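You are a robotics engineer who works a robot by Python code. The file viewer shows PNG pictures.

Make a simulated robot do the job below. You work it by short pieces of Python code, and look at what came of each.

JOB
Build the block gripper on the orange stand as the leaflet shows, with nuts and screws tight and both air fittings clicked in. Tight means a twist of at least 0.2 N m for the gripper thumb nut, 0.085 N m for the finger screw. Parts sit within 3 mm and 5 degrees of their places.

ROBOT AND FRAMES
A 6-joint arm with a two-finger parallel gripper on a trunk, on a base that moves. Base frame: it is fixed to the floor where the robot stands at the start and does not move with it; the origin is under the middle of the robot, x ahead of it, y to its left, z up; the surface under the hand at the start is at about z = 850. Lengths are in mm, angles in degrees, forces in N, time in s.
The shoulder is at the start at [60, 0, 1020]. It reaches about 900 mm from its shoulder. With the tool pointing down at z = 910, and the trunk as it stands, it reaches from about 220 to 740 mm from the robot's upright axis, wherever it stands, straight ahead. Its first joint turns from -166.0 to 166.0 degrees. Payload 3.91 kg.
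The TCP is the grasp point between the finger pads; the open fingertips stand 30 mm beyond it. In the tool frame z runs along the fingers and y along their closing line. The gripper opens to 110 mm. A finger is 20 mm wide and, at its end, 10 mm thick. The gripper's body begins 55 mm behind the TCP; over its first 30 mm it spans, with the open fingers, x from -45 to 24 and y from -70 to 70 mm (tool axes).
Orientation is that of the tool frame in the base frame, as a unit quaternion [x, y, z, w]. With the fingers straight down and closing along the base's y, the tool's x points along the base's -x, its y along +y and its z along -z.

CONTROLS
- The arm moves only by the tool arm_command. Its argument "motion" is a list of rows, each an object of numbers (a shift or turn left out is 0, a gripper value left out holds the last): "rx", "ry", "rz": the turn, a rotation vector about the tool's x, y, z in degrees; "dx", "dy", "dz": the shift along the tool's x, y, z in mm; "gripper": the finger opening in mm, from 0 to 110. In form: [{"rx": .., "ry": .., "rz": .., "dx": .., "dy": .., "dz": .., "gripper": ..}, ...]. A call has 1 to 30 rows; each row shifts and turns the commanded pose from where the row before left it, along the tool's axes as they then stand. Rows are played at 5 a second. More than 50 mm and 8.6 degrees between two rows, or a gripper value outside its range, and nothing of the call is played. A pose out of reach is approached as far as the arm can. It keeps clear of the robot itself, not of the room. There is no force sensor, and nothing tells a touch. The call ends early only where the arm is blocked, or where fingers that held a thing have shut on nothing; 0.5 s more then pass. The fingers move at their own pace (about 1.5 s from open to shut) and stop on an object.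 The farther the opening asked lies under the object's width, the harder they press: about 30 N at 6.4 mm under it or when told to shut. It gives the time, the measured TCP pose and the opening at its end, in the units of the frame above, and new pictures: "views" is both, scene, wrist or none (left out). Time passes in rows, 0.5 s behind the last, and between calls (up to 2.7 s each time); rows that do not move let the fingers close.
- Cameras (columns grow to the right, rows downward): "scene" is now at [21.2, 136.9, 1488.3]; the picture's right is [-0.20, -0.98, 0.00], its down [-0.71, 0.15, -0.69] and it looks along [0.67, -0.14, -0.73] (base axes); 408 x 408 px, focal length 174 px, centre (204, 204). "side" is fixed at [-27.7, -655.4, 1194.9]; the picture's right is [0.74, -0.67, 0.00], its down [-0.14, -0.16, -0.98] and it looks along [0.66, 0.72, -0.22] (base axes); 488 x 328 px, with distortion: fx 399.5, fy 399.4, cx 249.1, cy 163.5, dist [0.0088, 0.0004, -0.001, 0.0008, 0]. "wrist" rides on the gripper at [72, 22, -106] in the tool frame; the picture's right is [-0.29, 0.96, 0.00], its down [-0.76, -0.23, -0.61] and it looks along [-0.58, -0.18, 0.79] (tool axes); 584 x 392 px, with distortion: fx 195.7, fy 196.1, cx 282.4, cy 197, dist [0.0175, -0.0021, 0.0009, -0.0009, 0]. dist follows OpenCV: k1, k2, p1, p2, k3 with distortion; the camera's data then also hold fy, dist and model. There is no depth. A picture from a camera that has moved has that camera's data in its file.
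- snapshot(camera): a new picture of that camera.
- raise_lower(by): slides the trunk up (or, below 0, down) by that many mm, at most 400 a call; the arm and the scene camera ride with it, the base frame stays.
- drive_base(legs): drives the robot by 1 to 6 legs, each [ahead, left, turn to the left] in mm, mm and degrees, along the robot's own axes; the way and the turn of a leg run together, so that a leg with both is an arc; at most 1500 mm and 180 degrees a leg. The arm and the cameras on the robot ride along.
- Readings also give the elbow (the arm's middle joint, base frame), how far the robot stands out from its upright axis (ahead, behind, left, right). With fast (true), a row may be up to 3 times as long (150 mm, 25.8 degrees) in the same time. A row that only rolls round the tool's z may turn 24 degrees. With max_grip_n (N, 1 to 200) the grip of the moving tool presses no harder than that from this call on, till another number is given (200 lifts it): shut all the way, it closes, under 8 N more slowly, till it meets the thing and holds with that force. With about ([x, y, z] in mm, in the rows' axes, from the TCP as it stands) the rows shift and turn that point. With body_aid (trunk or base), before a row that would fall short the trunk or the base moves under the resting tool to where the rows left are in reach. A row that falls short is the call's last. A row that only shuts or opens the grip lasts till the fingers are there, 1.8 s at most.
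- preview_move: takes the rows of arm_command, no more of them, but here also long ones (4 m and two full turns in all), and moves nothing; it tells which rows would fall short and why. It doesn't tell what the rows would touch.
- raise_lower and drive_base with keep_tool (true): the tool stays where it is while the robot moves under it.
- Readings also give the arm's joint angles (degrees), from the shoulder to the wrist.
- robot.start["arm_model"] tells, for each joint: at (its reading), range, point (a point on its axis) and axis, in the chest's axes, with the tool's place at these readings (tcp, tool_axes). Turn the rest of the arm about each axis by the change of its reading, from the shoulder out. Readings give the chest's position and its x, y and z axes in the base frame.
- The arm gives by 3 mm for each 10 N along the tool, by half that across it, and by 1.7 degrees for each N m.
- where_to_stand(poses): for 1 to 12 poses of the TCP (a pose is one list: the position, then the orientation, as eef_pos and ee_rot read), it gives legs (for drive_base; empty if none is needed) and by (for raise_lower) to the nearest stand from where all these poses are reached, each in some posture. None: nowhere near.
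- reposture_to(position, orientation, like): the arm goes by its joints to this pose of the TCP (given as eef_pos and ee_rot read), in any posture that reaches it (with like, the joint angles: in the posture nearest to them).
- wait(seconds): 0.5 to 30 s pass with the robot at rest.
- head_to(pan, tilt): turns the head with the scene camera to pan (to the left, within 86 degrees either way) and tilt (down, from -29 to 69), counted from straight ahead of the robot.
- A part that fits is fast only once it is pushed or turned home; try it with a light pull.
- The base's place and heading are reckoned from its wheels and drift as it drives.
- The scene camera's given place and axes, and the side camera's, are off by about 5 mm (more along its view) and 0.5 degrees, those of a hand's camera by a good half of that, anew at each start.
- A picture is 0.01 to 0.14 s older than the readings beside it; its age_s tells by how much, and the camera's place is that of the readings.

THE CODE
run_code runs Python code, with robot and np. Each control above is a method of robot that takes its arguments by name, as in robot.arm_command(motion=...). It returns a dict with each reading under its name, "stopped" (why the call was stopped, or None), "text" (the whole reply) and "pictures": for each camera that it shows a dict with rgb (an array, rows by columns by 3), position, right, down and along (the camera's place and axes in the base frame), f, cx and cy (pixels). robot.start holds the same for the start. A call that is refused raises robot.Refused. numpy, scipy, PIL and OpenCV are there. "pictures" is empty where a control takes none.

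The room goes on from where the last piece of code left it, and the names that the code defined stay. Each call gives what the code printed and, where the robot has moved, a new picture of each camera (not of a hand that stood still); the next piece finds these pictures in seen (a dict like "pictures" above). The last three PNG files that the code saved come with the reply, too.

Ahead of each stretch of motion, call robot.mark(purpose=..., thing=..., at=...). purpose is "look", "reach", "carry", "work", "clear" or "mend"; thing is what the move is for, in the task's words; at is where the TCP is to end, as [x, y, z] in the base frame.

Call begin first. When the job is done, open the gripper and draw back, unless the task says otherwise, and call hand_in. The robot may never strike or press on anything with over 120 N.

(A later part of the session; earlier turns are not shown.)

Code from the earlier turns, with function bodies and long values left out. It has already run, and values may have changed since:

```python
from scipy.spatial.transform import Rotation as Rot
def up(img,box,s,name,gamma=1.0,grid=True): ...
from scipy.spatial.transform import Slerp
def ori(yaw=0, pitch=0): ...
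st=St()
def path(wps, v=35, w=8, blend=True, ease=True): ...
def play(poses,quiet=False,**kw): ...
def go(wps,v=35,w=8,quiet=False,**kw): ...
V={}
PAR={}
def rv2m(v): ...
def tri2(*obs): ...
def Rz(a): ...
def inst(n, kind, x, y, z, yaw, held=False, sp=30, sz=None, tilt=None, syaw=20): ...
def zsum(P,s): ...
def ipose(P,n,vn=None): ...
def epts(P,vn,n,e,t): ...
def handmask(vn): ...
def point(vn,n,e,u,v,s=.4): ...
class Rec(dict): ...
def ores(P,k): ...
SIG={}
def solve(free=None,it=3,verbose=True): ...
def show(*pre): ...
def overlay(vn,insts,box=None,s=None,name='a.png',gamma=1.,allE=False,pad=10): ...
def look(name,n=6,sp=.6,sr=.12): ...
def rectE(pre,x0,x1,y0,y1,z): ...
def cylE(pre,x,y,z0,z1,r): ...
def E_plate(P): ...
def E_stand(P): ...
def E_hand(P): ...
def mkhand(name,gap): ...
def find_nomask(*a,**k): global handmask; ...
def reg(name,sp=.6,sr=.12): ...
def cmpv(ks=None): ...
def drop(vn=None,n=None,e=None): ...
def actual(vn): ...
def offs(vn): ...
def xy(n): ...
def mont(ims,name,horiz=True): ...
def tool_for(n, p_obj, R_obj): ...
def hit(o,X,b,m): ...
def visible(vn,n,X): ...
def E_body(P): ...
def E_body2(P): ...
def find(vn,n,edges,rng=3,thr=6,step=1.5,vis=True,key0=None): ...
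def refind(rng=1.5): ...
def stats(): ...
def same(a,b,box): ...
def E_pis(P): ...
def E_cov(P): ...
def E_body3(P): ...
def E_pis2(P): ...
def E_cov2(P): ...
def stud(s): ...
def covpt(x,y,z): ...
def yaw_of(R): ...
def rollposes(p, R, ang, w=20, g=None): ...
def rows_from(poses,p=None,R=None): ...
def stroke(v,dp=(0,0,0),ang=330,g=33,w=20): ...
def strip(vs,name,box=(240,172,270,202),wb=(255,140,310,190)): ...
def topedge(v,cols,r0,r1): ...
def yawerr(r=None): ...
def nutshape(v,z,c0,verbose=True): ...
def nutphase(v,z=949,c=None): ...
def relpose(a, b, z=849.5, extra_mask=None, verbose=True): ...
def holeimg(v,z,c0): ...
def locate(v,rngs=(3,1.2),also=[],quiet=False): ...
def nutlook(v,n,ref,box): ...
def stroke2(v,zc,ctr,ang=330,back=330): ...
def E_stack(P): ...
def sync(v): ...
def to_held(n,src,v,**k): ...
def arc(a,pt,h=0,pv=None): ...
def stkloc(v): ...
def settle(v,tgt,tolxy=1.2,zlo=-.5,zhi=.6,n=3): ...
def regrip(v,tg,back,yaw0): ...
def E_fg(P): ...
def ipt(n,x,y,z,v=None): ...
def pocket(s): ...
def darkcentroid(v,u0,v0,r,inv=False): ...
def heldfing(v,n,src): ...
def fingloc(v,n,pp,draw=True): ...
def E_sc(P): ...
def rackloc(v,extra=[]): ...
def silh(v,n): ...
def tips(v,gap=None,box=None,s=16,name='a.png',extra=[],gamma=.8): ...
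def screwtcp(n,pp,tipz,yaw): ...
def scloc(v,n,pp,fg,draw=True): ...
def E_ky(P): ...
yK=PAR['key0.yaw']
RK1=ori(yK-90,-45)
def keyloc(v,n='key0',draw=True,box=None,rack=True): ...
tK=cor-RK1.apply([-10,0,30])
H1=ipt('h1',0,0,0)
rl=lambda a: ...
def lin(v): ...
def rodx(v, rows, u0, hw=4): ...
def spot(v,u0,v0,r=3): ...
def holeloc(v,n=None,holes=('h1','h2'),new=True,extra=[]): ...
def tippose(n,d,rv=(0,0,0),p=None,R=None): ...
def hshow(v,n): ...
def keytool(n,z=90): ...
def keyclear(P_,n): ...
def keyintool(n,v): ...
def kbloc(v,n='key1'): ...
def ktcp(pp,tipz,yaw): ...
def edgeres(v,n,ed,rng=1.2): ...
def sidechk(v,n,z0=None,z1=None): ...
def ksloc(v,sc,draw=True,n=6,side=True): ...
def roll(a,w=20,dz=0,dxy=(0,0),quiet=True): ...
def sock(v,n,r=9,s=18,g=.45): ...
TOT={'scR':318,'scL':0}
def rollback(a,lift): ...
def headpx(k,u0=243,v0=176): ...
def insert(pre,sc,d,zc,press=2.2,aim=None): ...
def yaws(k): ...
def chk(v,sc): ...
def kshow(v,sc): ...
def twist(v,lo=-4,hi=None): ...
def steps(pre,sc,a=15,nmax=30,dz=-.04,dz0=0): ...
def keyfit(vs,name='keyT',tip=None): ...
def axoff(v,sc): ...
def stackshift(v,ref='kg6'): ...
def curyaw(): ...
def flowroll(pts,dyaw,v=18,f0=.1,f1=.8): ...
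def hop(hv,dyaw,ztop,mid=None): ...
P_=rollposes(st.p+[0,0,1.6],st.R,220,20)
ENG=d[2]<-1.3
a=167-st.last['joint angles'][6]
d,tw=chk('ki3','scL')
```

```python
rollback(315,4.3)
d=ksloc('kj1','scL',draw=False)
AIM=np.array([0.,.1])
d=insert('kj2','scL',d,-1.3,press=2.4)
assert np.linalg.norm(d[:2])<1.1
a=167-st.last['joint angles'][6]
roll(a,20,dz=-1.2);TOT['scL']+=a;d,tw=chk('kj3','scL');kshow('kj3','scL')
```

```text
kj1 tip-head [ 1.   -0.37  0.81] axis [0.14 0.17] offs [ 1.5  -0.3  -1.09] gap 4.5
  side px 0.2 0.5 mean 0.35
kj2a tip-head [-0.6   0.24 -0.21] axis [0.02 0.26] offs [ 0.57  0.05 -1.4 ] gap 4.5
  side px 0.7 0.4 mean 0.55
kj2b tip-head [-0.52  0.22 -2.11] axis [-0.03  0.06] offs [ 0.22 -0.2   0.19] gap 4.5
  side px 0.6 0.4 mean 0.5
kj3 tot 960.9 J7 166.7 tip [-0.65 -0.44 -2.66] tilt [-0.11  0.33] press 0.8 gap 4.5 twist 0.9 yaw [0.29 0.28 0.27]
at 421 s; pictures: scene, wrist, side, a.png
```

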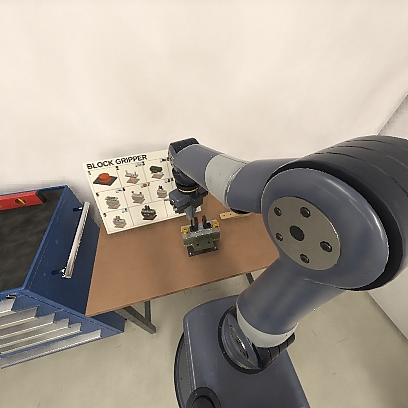

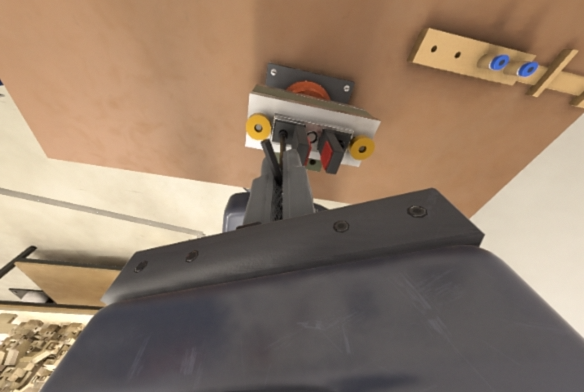

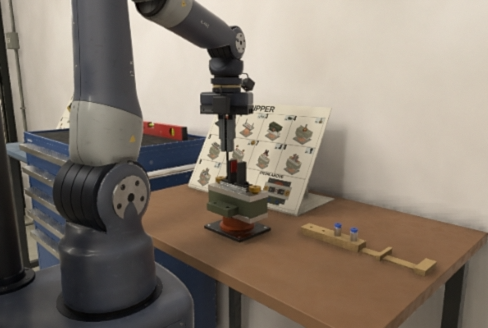

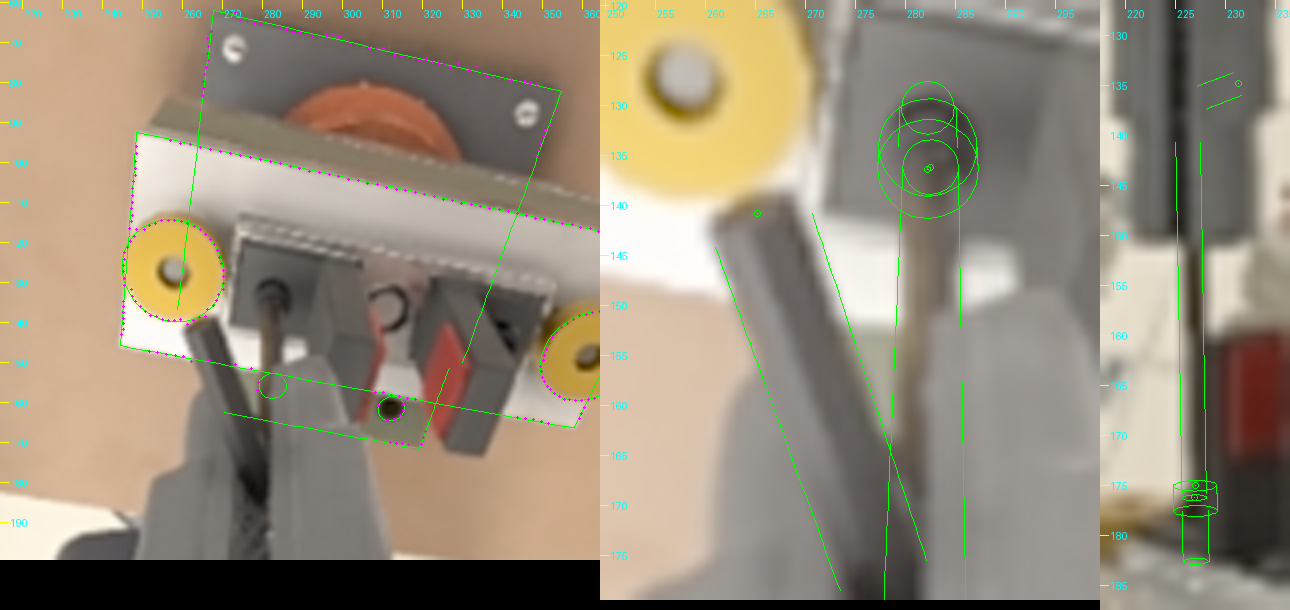

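```python
rollback(315,4.5)
d=ksloc('kk1','scL',draw=False)
AIM=np.array([-.1,0.])
d=insert('kk2','scL',d,-2.6,press=2.6)
assert np.linalg.norm(d[:2])<1.1
a=167-st.last['joint angles'][6]
roll(a,20,dz=-1.4);TOT['scL']+=a;d,tw=chk('kk3','scL');kshow('kk3','scL')
```

```text
kk1 tip-head [-0.44  0.46  0.06] axis [-0.16 -0.12] offs [ 0.09 -0.23 -0.94] gap 4.5
  side px 0.6 0.3 mean 0.45
kk2b tip-head [-0.33  0.15 -2.28] axis [ 0.09 -0.28] offs [ 0.39 -0.52  1.98] gap 4.5
  side px 0.5 0.4 mean 0.45
kk3 tot 1276.4 J7 167.5 tip [-0.44 -0.57 -5.98] tilt [0.04 0.06] press -0.3 gap 4.5 twist 1.1 yaw [-0.4  -0.42 -0.35]
at 430 s; pictures: scene, wrist, side, a.png
```

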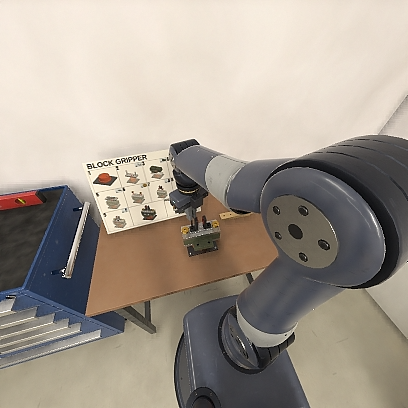

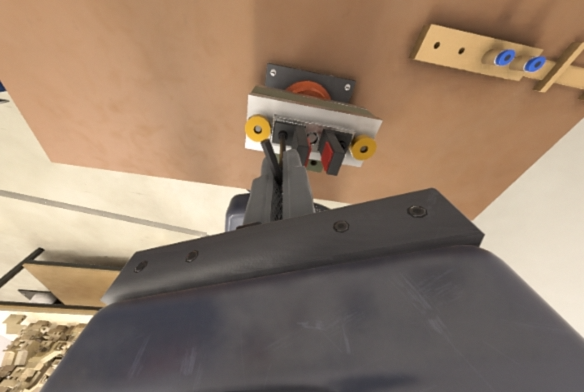

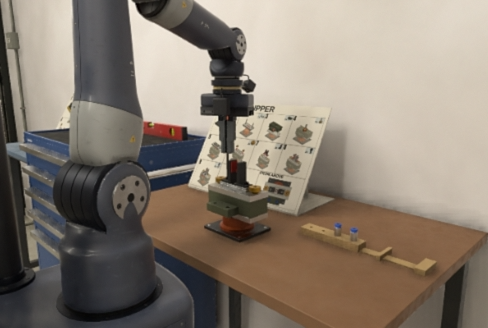

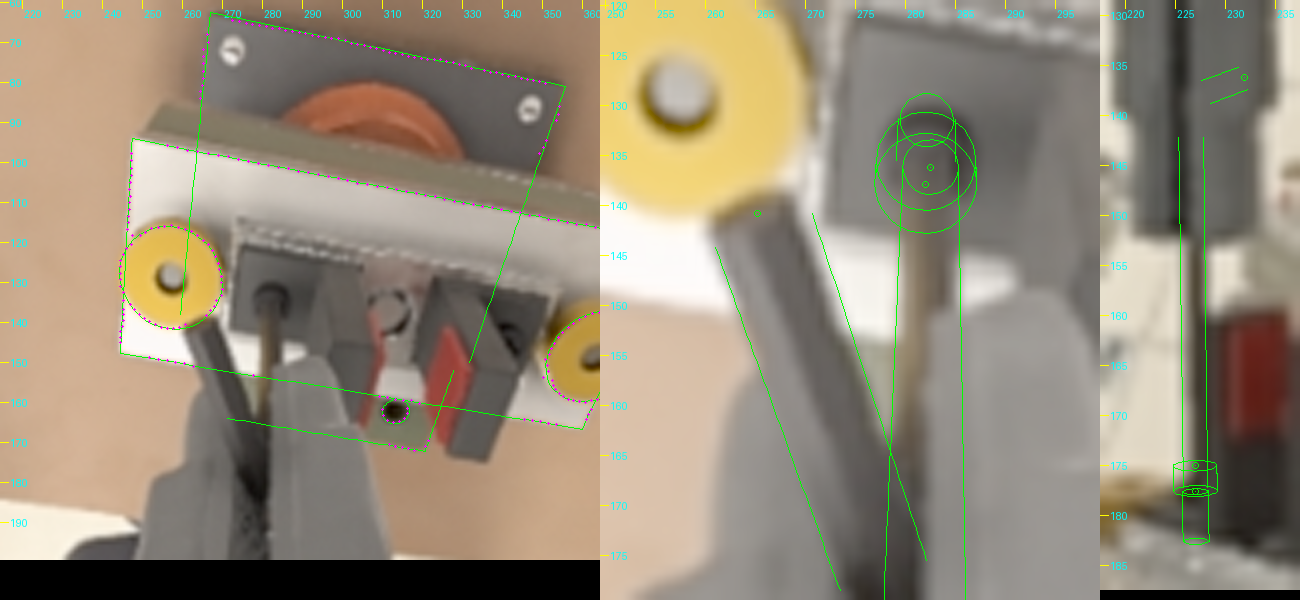

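```python
R1=st.R*Rot.from_euler('z',-3,degrees=True)
play([(st.p+[0,0,1.5],R1,None),(st.p+[0,0,6.5],R1,None)],quiet=True)
look('kl0',3);s=stackshift('kl0');print(s);assert abs(s).max()<.6
roll(-300,23)
d=ksloc('kl1','scL',draw=False)
AIM=np.array([-.25,-.05])
d=insert('kl2','scL',d,-3.1,press=4.6)
if d[2]<-4.8:
    roll(120,20,dz=-.3);TOT['scL']+=120;d,tw=chk('kl3','scL')
    if tw<2.2: v,d,tw=steps('kl4','scL',a=14)
```

```text
[[0. 0.]
 [0. 0.]]
kl1 tip-head [ 0.15  0.08 -0.8 ] axis [0.02 0.14] offs [ 0.61  0.01 -1.64] gap 4.5
  side px 0.4 0.2 mean 0.3
kl2b tip-head [ 0.52 -0.99 -2.13] axis [-0.24  0.05] offs [ 0.81 -1.13  3.93] gap 4.5
  side px 0.4 0.6 mean 0.5
at 434 s; pictures: scene, wrist, side, a.png
```

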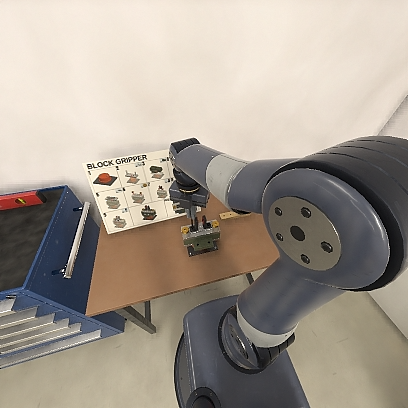

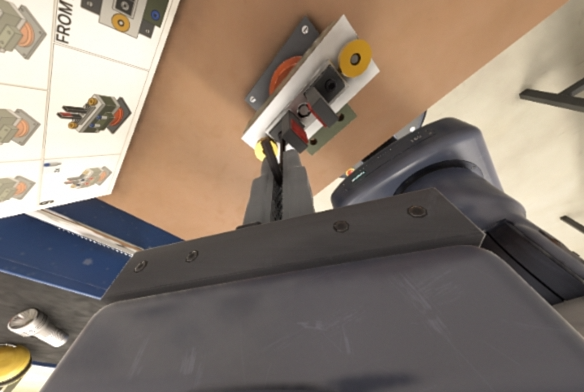

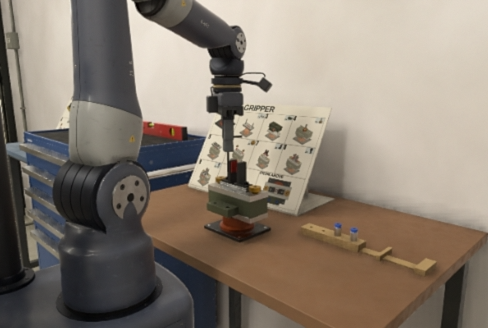

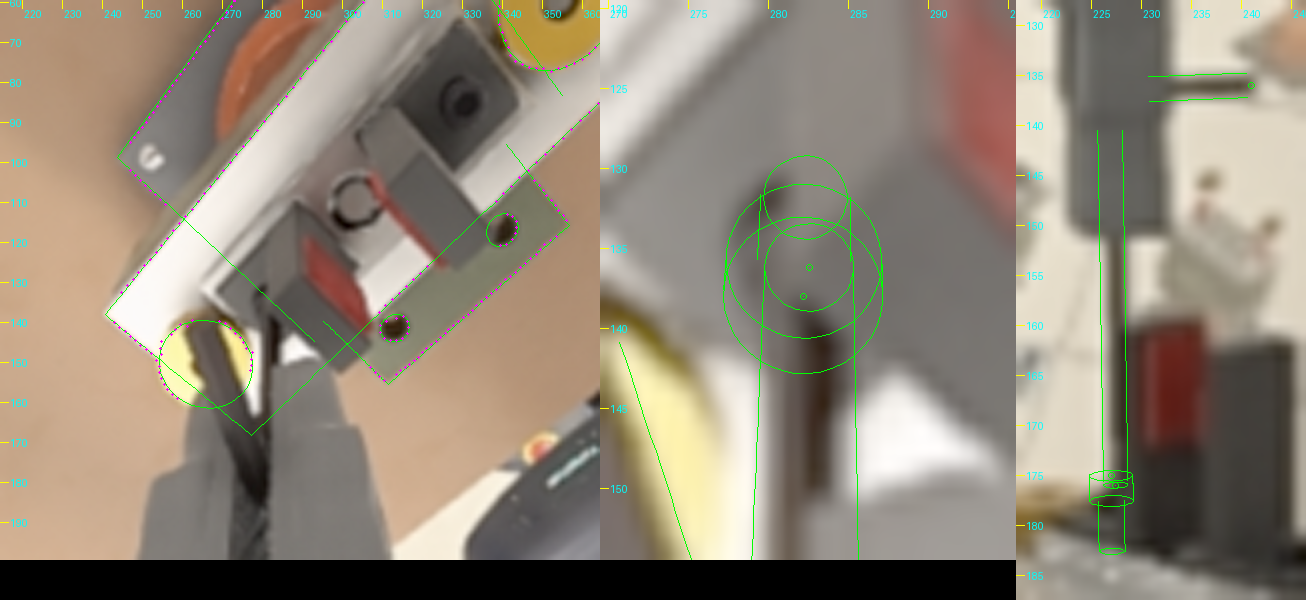

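```python
p0=st.p.copy()
play([(p0+[-.3,.3,4.6],st.R,None),(p0+[-.75,.85,4.6],st.R,None),(p0+[-.75,.85,2.5],st.R,None),(p0+[-.75,.85,.5],st.R,None)],quiet=True)
d=ksloc('kl2c','scL')
if d[2]<-4.5:
    roll(120,20,dz=-.5);TOT['scL']+=120;d,tw=chk('kl3','scL')
    if tw<2.2: v,d,tw=steps('kl4','scL',a=14)
```

```text
kl2c tip-head [-0.4   0.4  -6.03] axis [-0.07  0.23] offs [ 0.91 -0.3  -0.47] gap 4.5
  side px 0.7 0.4 mean 0.55
kl3 tot 1396.4 J7 -15.2 tip [ 0.62  0.41 -6.39] tilt [-0.7  -0.16] press -0.3 gap 4.5 twist 1.5 yaw [-0.37 -0.3  -0.32]
kl4_0 tot 1410.4 J7 -1.5 tip [ 0.83  0.18 -6.88] tilt [-0.37 -0.21] press -0.8 gap 4.5 twist 0.7 yaw [-0.24 -0.3  -0.13]
kl4_1 tot 1424.4 J7 12.4 tip [ 1.1  -0.1  -6.94] tilt [-0.54 -0.12] press -0.8 gap 4.5 twist 0.4 yaw [-0.14 -0.13 -0.02]
kl4_2 tot 1438.4 J7 26.6 tip [ 1.27 -0.47 -6.89] tilt [-0.74 -0.12] press -0.7 gap 4.5 twist 1.1 yaw [-0.3  -0.36 -0.19]
kl4_3 tot 1452.4 J7 40.4 tip [ 0.74 -0.62 -6.72] tilt [-0.42 -0.07] press -0.5 gap 4.5 twist 1.7 yaw [-0.16 -0.25 -0.04]
kl4_4 tot 1466.4 J7 54.5 tip [ 0.79 -0.99 -7.1 ] tilt [-0.37 -0.05] press -0.8 gap 4.5 twist 1.7 yaw [-0.35 -0.41 -0.25]
kl4_5 tot 1480.4 J7 68.9 tip [ 0.45 -1.15 -6.47] tilt [-0.5   0.29] press -0.2 gap 4.5 twist 1.8 yaw [-0.55 -0.4  -0.43]
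kl4_6 tot 1494.4 J7 82.7 tip [ 0.35 -1.12 -7.02] tilt [-0.37  0.43] press -0.7 gap 4.5 twist 1.6 yaw [-0.24 -0.1  -0.1 ]
kl4_7 tot 1508.4 J7 97.3 tip [ 0.13 -1.21 -6.64] tilt [-0.34  0.39] press -0.3 gap 4.5 twist 0.9 yaw [-0.57 -0.53 -0.51]
kl4_8 tot 1522.4 J7 110.7 tip [-0.22 -1.37 -6.89] tilt [-0.58  0.39] press -0.5 gap 4.5 twist 1.1 yaw [-0.01 -0.   -0.02]
kl4_9 tot 1536.4 J7 124.4 tip [-0.23 -0.81 -6.93] tilt [-0.61 -0.05] press -0.5 gap 4.5 twist 2.1 yaw [ 0.03 -0.1   0.07]
kl4_10 tot 1550.4 J7 138.0 tip [ 0.07 -0.47 -6.81] tilt [-0.28 -0.07] press -0.3 gap 4.6 twist 3.5 yaw [0.37 0.32 0.41]
at 444 s; pictures: scene, wrist, side, a.png
```

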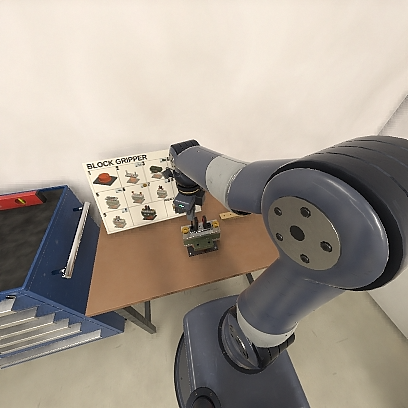

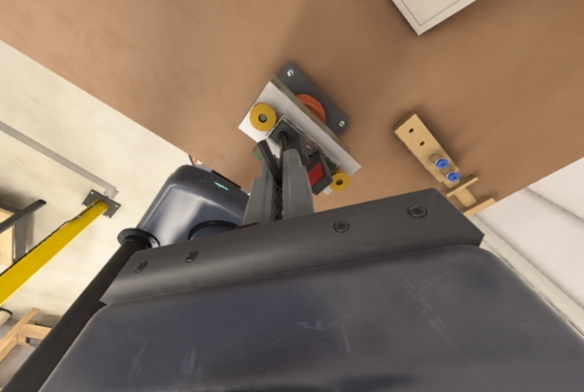

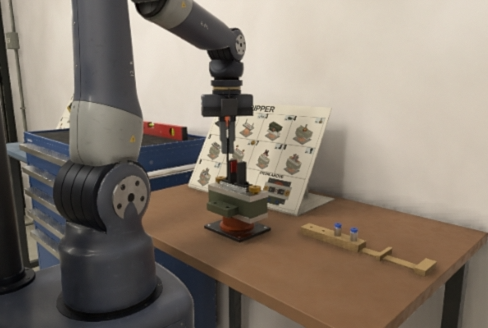

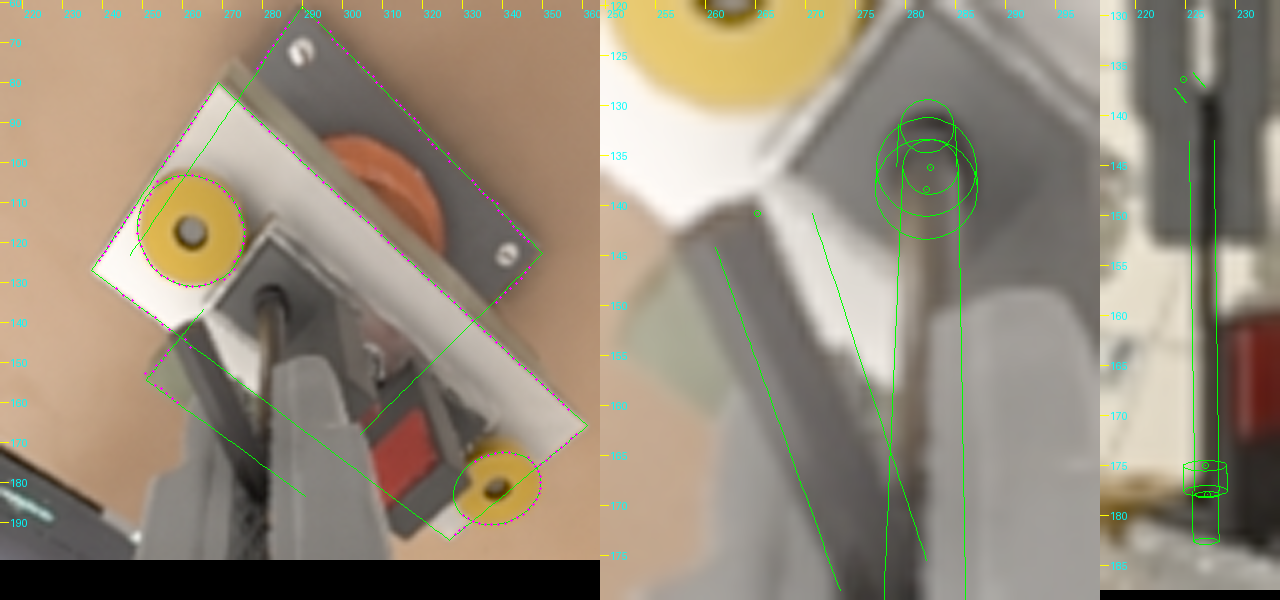

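```python
roll(-9,4.5);d,tw=chk('kl5','scL')
robot.mark(purpose='carry',thing='hex key back to its rest',at=[644.,-122.5,946.])
play([(st.p+[0,0,2],st.R,None),(st.p+[0,0,5],st.R,None)],quiet=True)
d,tw=chk('kl6','scL');print(stackshift('kl6'));kshow('kl6','scL')
```

```text
kl5 tot 1550.4 J7 129.9 tip [-0.61 -0.84 -7.07] tilt [-0.62 -0.14] press -0.6 gap 4.5 twist 1.0 yaw [-0.54 -0.44 -0.53]
kl6 tot 1550.4 J7 129.5 tip [-1.29 -0.81 -3.67] tilt [-0.59 -0.02] press -2.2 gap 4.5 twist 1.0 yaw [-0.14 -0.19 -0.12]
[[-0.12  0.  ]
 [ 0.    0.  ]]
at 445 s; pictures: scene, wrist, side, a.png
```

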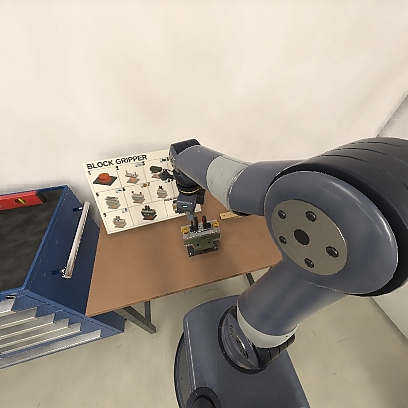

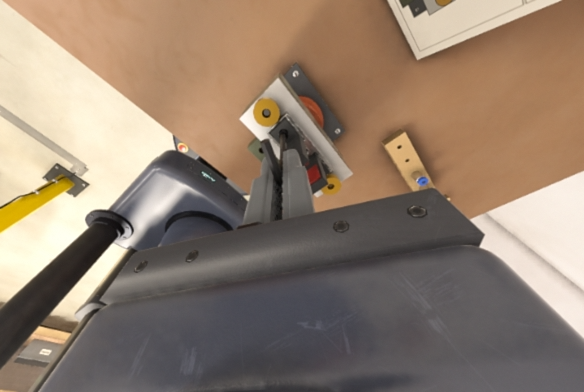

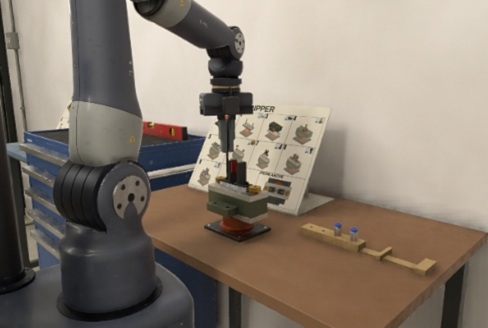

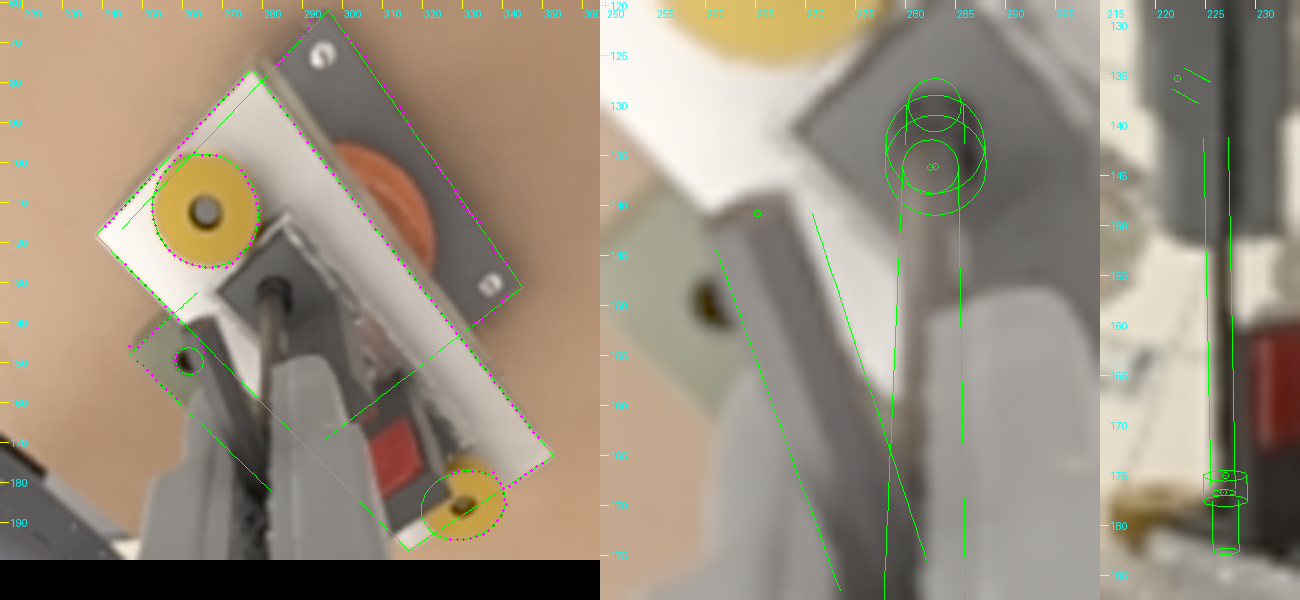

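```python
play([(st.p+[0,0,4.5],st.R,None)],quiet=True)
d,tw=chk('kl7','scL');s=stackshift('kl7');print(s);assert abs(s).max()<.4 and d[2]>-1
sync('kl7');st.R=Rot.from_matrix(V['kl7']['cmdR']);y0=curyaw();print(y0)
hv=ktcp(H1,H1[2]+9,yK);p0=st.p.copy()
go([(p0+[3,4,30],ori(y0+12)),([562,35,1118],ori(y0+45)),([625,-80,1090],ori(-25)),(hv+[0,0,50],ori(yK)),(hv,ori(yK))],v=20,w=8)
d=holeloc('km1','keyG',holes=('h2',));sidechk('km1','keyG',3,22)
def hshow2(v,n): mont([overlay(v,[n,'h1','h2','rack'],box=[245,115,305,165],s=12,name=None,allE=True,gamma=.8),overlay(v+'_s',[n,'h1'],box=[290,180,330,237],s=12,name=None,allE=True,gamma=.8)],'a.png')
hshow2('km1','keyG');up(V['km1_s']['rgb'],(200,150,275,245),10,'b.png',.65)
```

```text
kl7 tot 1550.4 J7 129.5 tip [-1.52 -0.56  0.85] tilt [-0.34 -0.1 ] press -2.2 gap 4.5 twist 2.4 yaw [-0.15 -0.19 -0.08]
[[-0.12  0.  ]
 [ 0.    0.  ]]
-112.39999999999995
t 451.0 pos [644.3, -124.3, 964.0] err [ 1.19 -2.11  1.01] rot err [-0.34 -0.01 -0.25] gap 4.5 J [8.2, 30.0, 0.0, 87.2, -0.3, 62.7, -10.6]  
km1 eef-cmd [ 1.19 -2.11  1.01] cam-cmd [ 0.58 -2.04  0.84] rot [-0.33 -0.01 -0.37] fit [-0.7   0.16 -0.1   0.02  0.04 -0.01]
tip off [-0.17 -2.37  9.73] axis [-0.02  0.22]
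  side px 0.2 0.0 mean 0.1
at 451 s; pictures: scene, wrist, side, a.png, b.png
```

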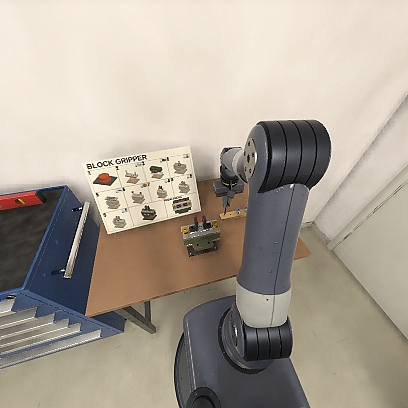

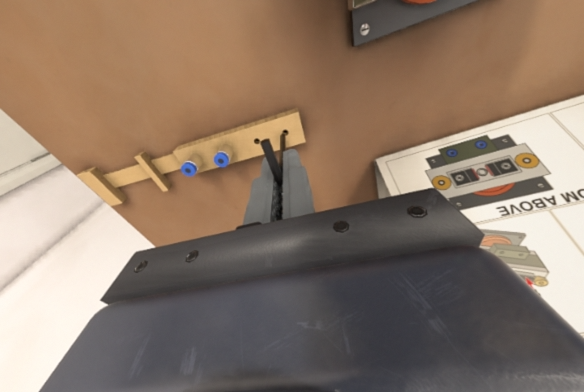

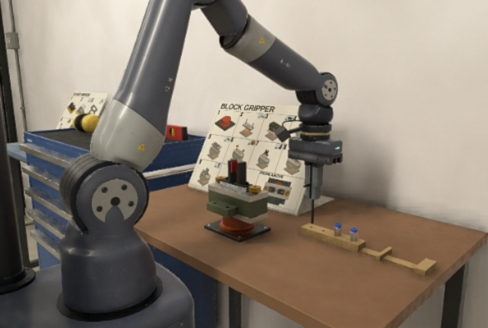

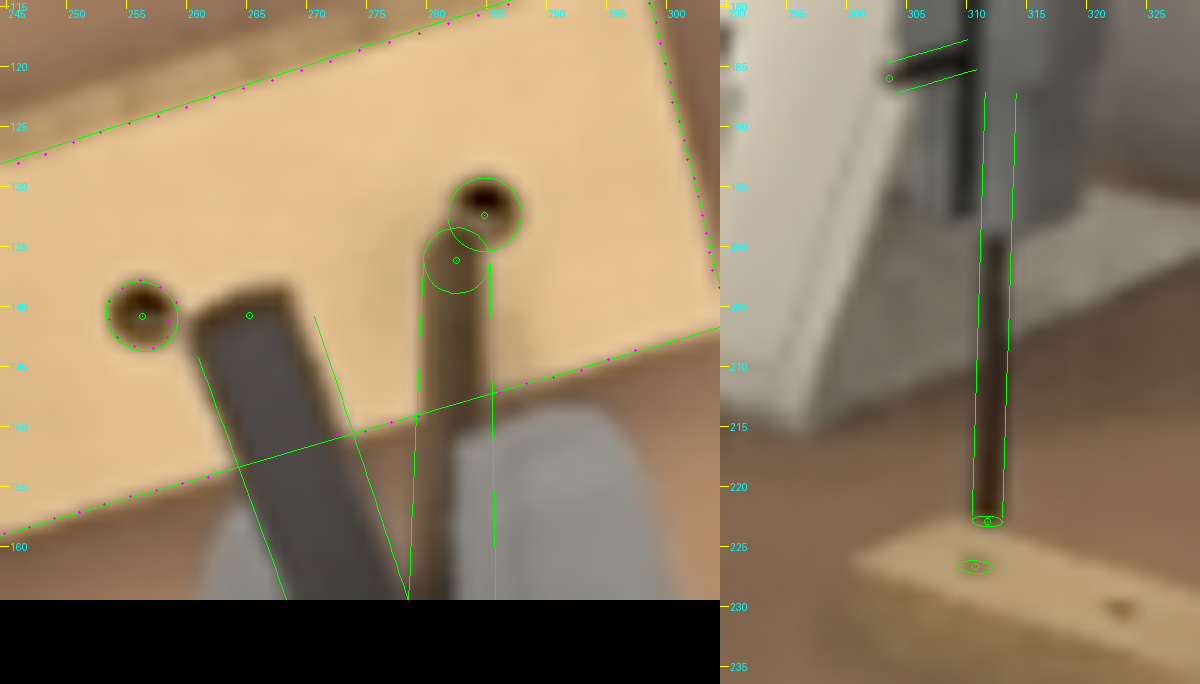

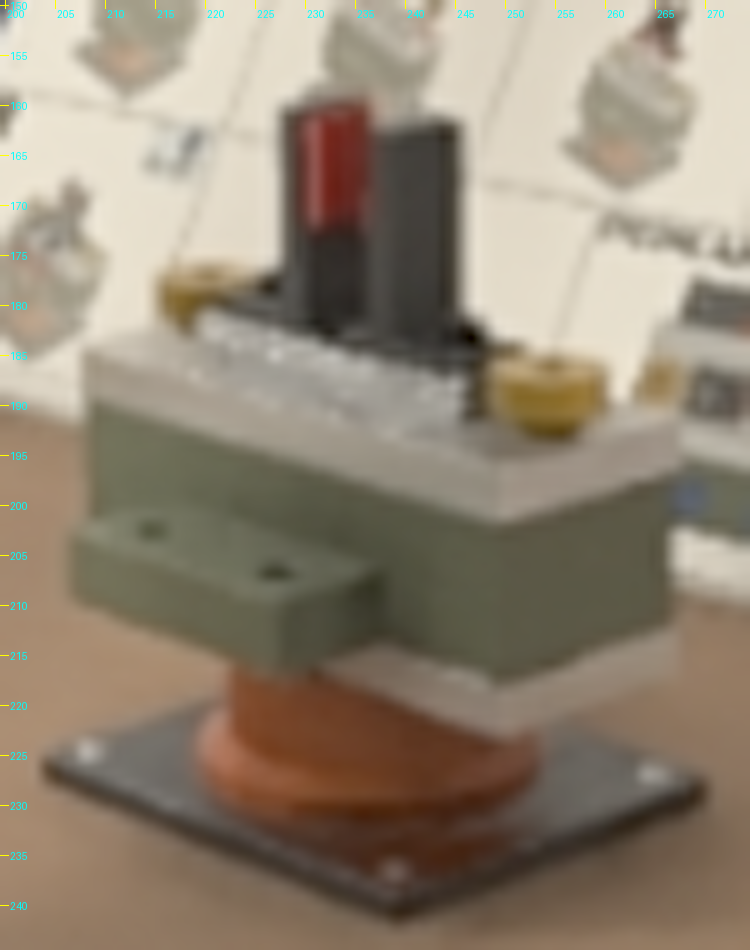

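```python
play([(st.p+[.1,1.9,-7],st.R,None)],quiet=True)
d=holeloc('km2','keyG',holes=('h2',))
if np.linalg.norm(d[:2])>1.:
    play([(st.p+[*(-d[:2]*.65),0],st.R,None)],quiet=True);d=holeloc('km2b','keyG',holes=('h2',))
p0=st.p+[*(-d[:2]*.55),0]
play([(p0+[0,0,-1.5],st.R,None),(p0+[0,0,-d[2]-3],st.R,None)],quiet=True)
d=holeloc('km3','keyG',holes=('h2',));hshow2('km3','keyG')
if d[2]<-1.3:
    p0=st.p+[*(-d[:2]*.5),0]
    play([(p0+[0,0,-3],st.R,None),(p0+[0,0,-d[2]-9],st.R,None)],quiet=True)
    d=holeloc('km4','keyG',holes=('h2',));hshow2('km4','keyG')
```

```text
km2 eef-cmd [ 0.09 -0.51  0.41] cam-cmd [-0.3  -0.63  0.85] rot [-0.28  0.04 -0.36] fit [-0.54  0.29 -0.3   0.04  0.03  0.  ]
tip off [-0.85  1.18  2.56] axis [0.01 0.14]
km2b eef-cmd [0.14 0.46 2.71] cam-cmd [-0.69  0.29  1.26] rot [-0.27  0.11 -0.33] fit [ 0.16 -0.21  0.13 -0.02 -0.02  0.02]
tip off [-0.02  0.75  3.39] axis [0.04 0.19]
km3 eef-cmd [1.03 0.87 1.9 ] cam-cmd [-1.05  1.03  2.5 ] rot [-0.18 -0.19 -0.37] fit [-0.13 -0.32 -0.34  0.    0.    0.02]
tip off [-0.23  1.16 -2.23] axis [-0.24  0.08]
km4 eef-cmd [1.11 1.05 2.67] cam-cmd [0.97 1.11 3.79] rot [ 0.02  0.06 -0.35] fit [-0.94 -0.47 -0.5   0.    0.04 -0.01]
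tip off [ 0.65  0.82 -7.87] axis [ 0.05 -0.12]
at 454 s; pictures: scene, wrist, side, a.png
```

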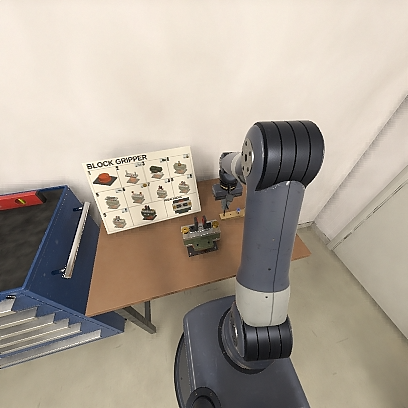

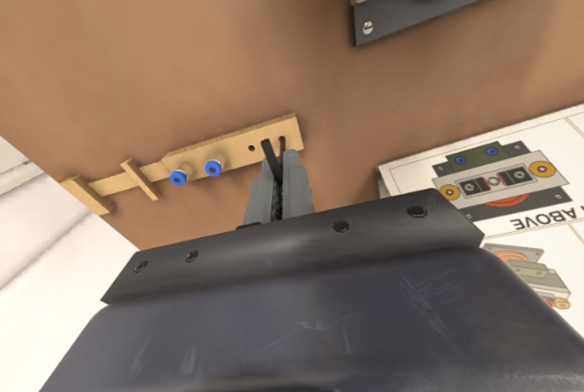

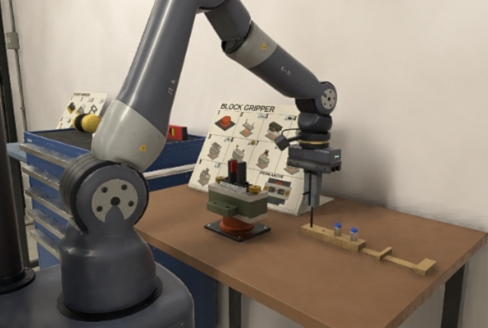

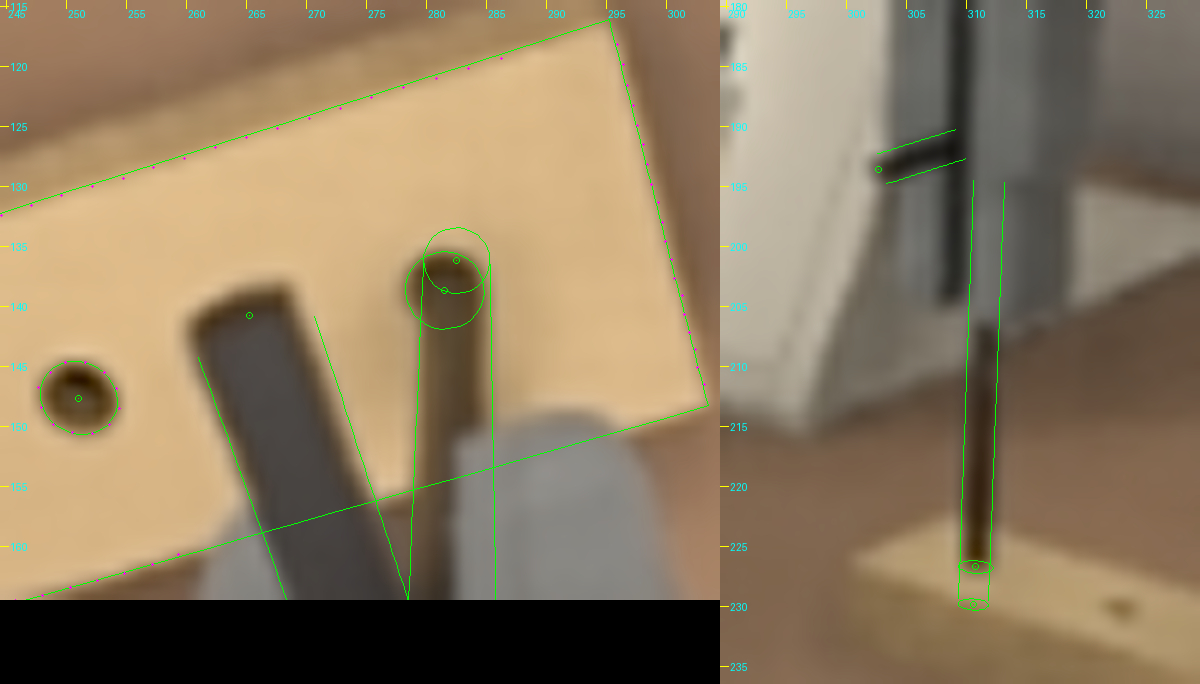

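```python
robot.mark(purpose='clear',thing='hex key',at=[644.,-126.,995.])
play([(st.p,st.R,14),(st.p,st.R,30)],quiet=True)
holeloc('km5',None,holes=('h2',))
inst('key2','key',PAR['key1.x'],PAR['key1.y'],PAR['key1.z'],PAR['key1.yaw'],sp=.3,sz=.4,tilt=8,syaw=15);PAR['key2.tb']=PAR['key1.tb']
mont([overlay('km5',['key2','h1','rack'],box=[235,105,325,200],s=8,name=None,allE=True,gamma=.7),tips('km5_s',extra=['key2','h1'],box=[290,170,330,237],s=12,name=None,gamma=.8)],'a.png')
```

```text
km5 eef-cmd [1.01 1.25 2.27] cam-cmd [0.28 0.62 2.44] rot [-0.13 -0.25 -0.29] fit [-0.24 -0.14 -0.23  0.01  0.01 -0.  ]
at 455 s; pictures: scene, wrist, side, a.png
```

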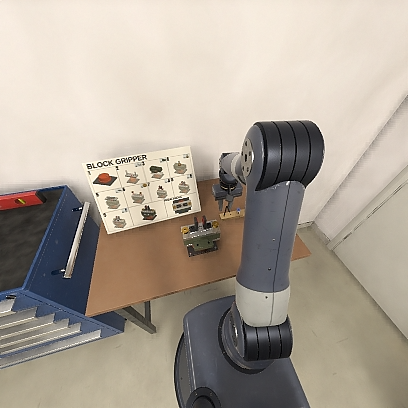

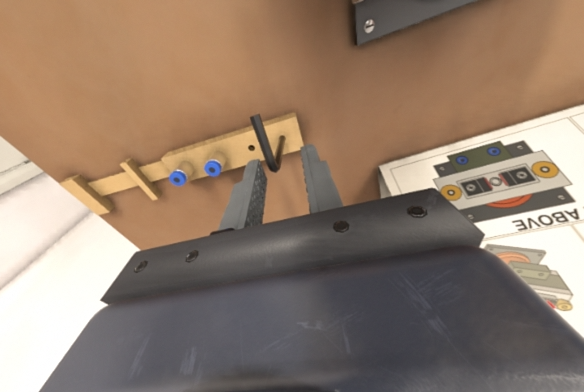

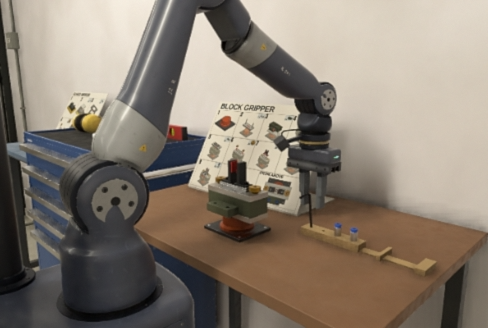

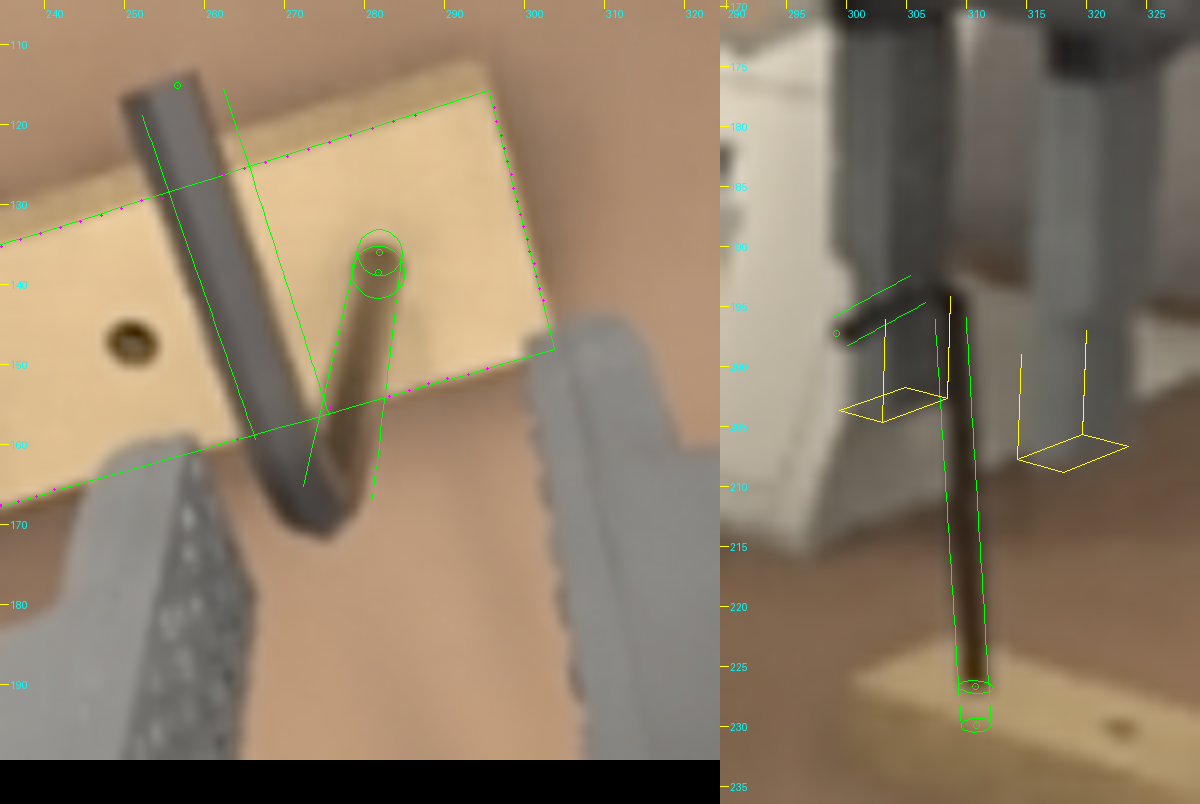

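```python
PAR['key2.ta']=.9
for rng in(2,1.3,1):
    find('km5','key2',[('ll',.2,.65),('lr',.2,.95),('sl',.3,.95),('sr',.3,.95)],rng,vis=False)
    find('km5_s','key2',[('ll',.14,.55),('lr',.14,.9)],min(rng,1.3),vis=False);point('km5','key2','e',254.7,116.0,.6);solve(['key2.'])
print({k:(round(PAR[k],2),round(SIG[k],2)) for k in PAR if k.startswith(('key2'))})
p0_,R0_=ipose(PAR,'key0');relp=R0_.T@(tK-p0_);relR=R0_.T@RK1.as_matrix()
def sidegrip(n):
    p,R=ipose(PAR,n);return p+R@relp,Rot.from_matrix(R@relR)
pS,RS=sidegrip('key2');aS=RS.apply([0,0,1]);print(pS,aS,pS+RS.apply([72,22,-106]))
sync('km5')
sl=Slerp([0,1],Rot.concatenate([st.R,RS]))
W=[(st.p+[0,-1,46],st.R),([641,-150,1004],sl(.3)),([636,-172,990],sl(.75)),(pS-aS*42,RS),(pS-aS*22,RS)]
c=keyclear(path(W,16,7),'key2');print(c);assert c.min()>4
robot.mark(purpose='reach',thing='hex key',at=[float(x) for x in pS])
go(W,v=16,w=7)
holeloc('kn1',None,holes=('h2',))
mont([overlay('kn1',['key2','h1','h2','rack'],box=[240,50,370,230],s=5,name=None,allE=True,gamma=.7),tips('kn1_s',extra=['key2','h1'],box=[290,170,330,237],s=12,name=None,gamma=.8)],'a.png')
```

```text
median px 0.1 n 89
median px 0.1 n 88
median px 0.1 n 86
{'key2.x': (np.float64(644.34), np.float64(0.26)), 'key2.y': (np.float64(-122.31), np.float64(0.22)), 'key2.yaw': (np.float64(183.09), np.float64(0.62)), 'key2.z': (np.float64(857.04), np.float64(0.39)), 'key2.ta': (np.float64(0.71), np.float64(0.25)), 'key2.tb': (np.float64(-7.96), np.float64(0.26))}
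[ 634.67 -144.23  934.32] [ 0.06  0.71 -0.7 ] [ 616.44 -271.37  954.49]
[11. 11. 13. 16. 16. 18. 22. 25. 24. 23. 23. 24. 25. 26. 24. 21. 19. 19. 12. 11.]
t 459.5 pos [635.1, -159.2, 949.2] err [ 1.73  0.75 -0.46] rot err [ 0.15 -0.08 -0.07] gap 30.6 J [30.6, 42.4, 0.0, 82.4, 40.9, 81.9, -142.8]  
kn1 eef-cmd [ 1.73  0.75 -0.46] cam-cmd [ 0.18  1.33 -1.35] rot [ 0.21 -0.04 -0.02] fit [ 0.11 -1.01 -0.35 -0.04 -0.02 -0.01]
at 460 s; pictures: scene, wrist, side, a.png
```

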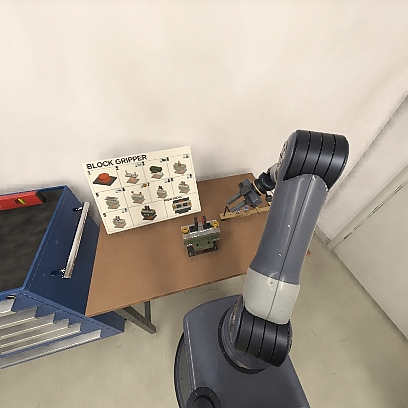

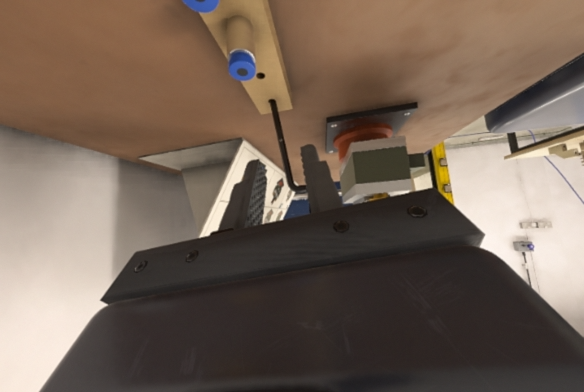

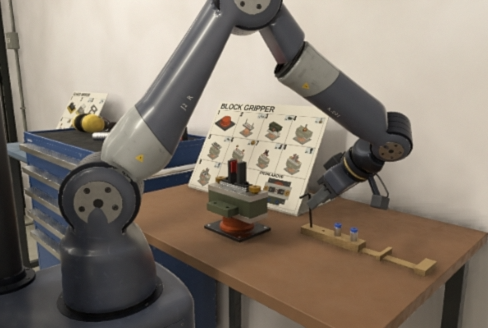

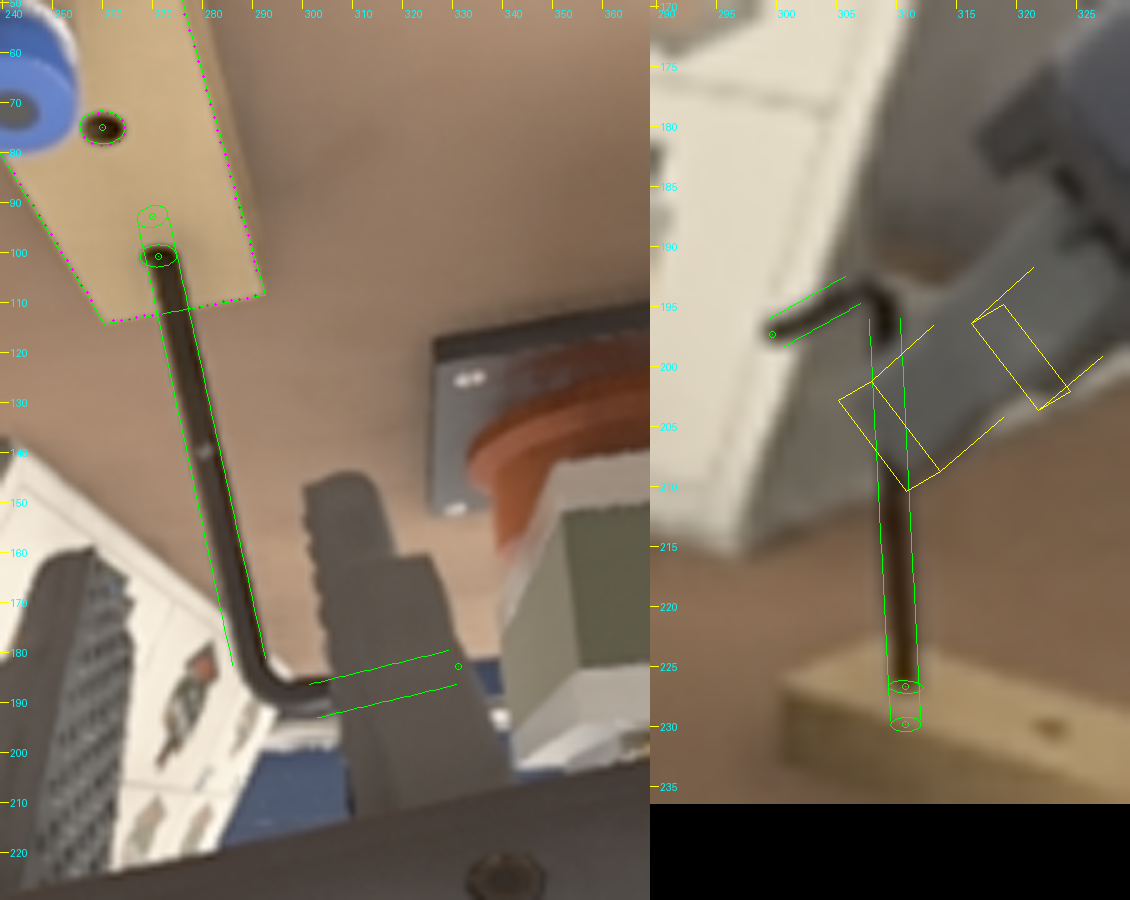

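```python
for rng in(1.3,1):
    find('kn1','key2',[('ll',.16,.95),('lr',.16,.95)],rng,vis=False);solve(['key2.','v_kn1.'])
pS,RS=sidegrip('key2');e=pS-actual('kn1')[0];print(e)
go([(st.p+e,st.R,18)],v=9)
def sgloc(v):
    holeloc(v,None,holes=('h2',))
    for rng in(1.3,1):
        find(v,'key2',[('ll',.16,.6),('lr',.16,.6)],rng,vis=False);solve(['v_'+v+'.'],verbose=False)
    tp,tR=actual(v);p,R=ipose(PAR,'key2');c=R.T@(tp+tR@[-10,0,30]-p);print('corner in key frame',c,'want',[0,-7.3,64])
    mont([overlay(v,['key2','h1','h2','rack'],box=[240,50,370,230],s=5,name=None,allE=True,gamma=.7),tips(v+'_s',extra=['key2','h1'],box=[290,170,330,237],s=12,name=None,gamma=.8)],'a.png');return c
c=sgloc('kn2')
```

```text
median px 0.18 n 263
median px 0.17 n 263
[  0.68  15.58 -13.59]
t 460.6 pos [637.1, -146.8, 936.0] err [ 3.04 -2.42 -0.07] rot err [ 0.08 -0.01 -0.04] gap 19.7 J [29.2, 43.3, 0.0, 83.8, 41.8, 79.6, -143.4]  
kn2 eef-cmd [ 3.04 -2.42 -0.07] cam-cmd [ 3.17 -2.94 -0.85] rot [ 0.27  0.09 -0.07] fit [-1.32 -0.36 -0.48  0.03  0.07  0.01]
corner in key frame [-1.27 -3.72 64.46] want [0, -7.3, 64]
at 461 s; pictures: scene, wrist, side, a.png
```

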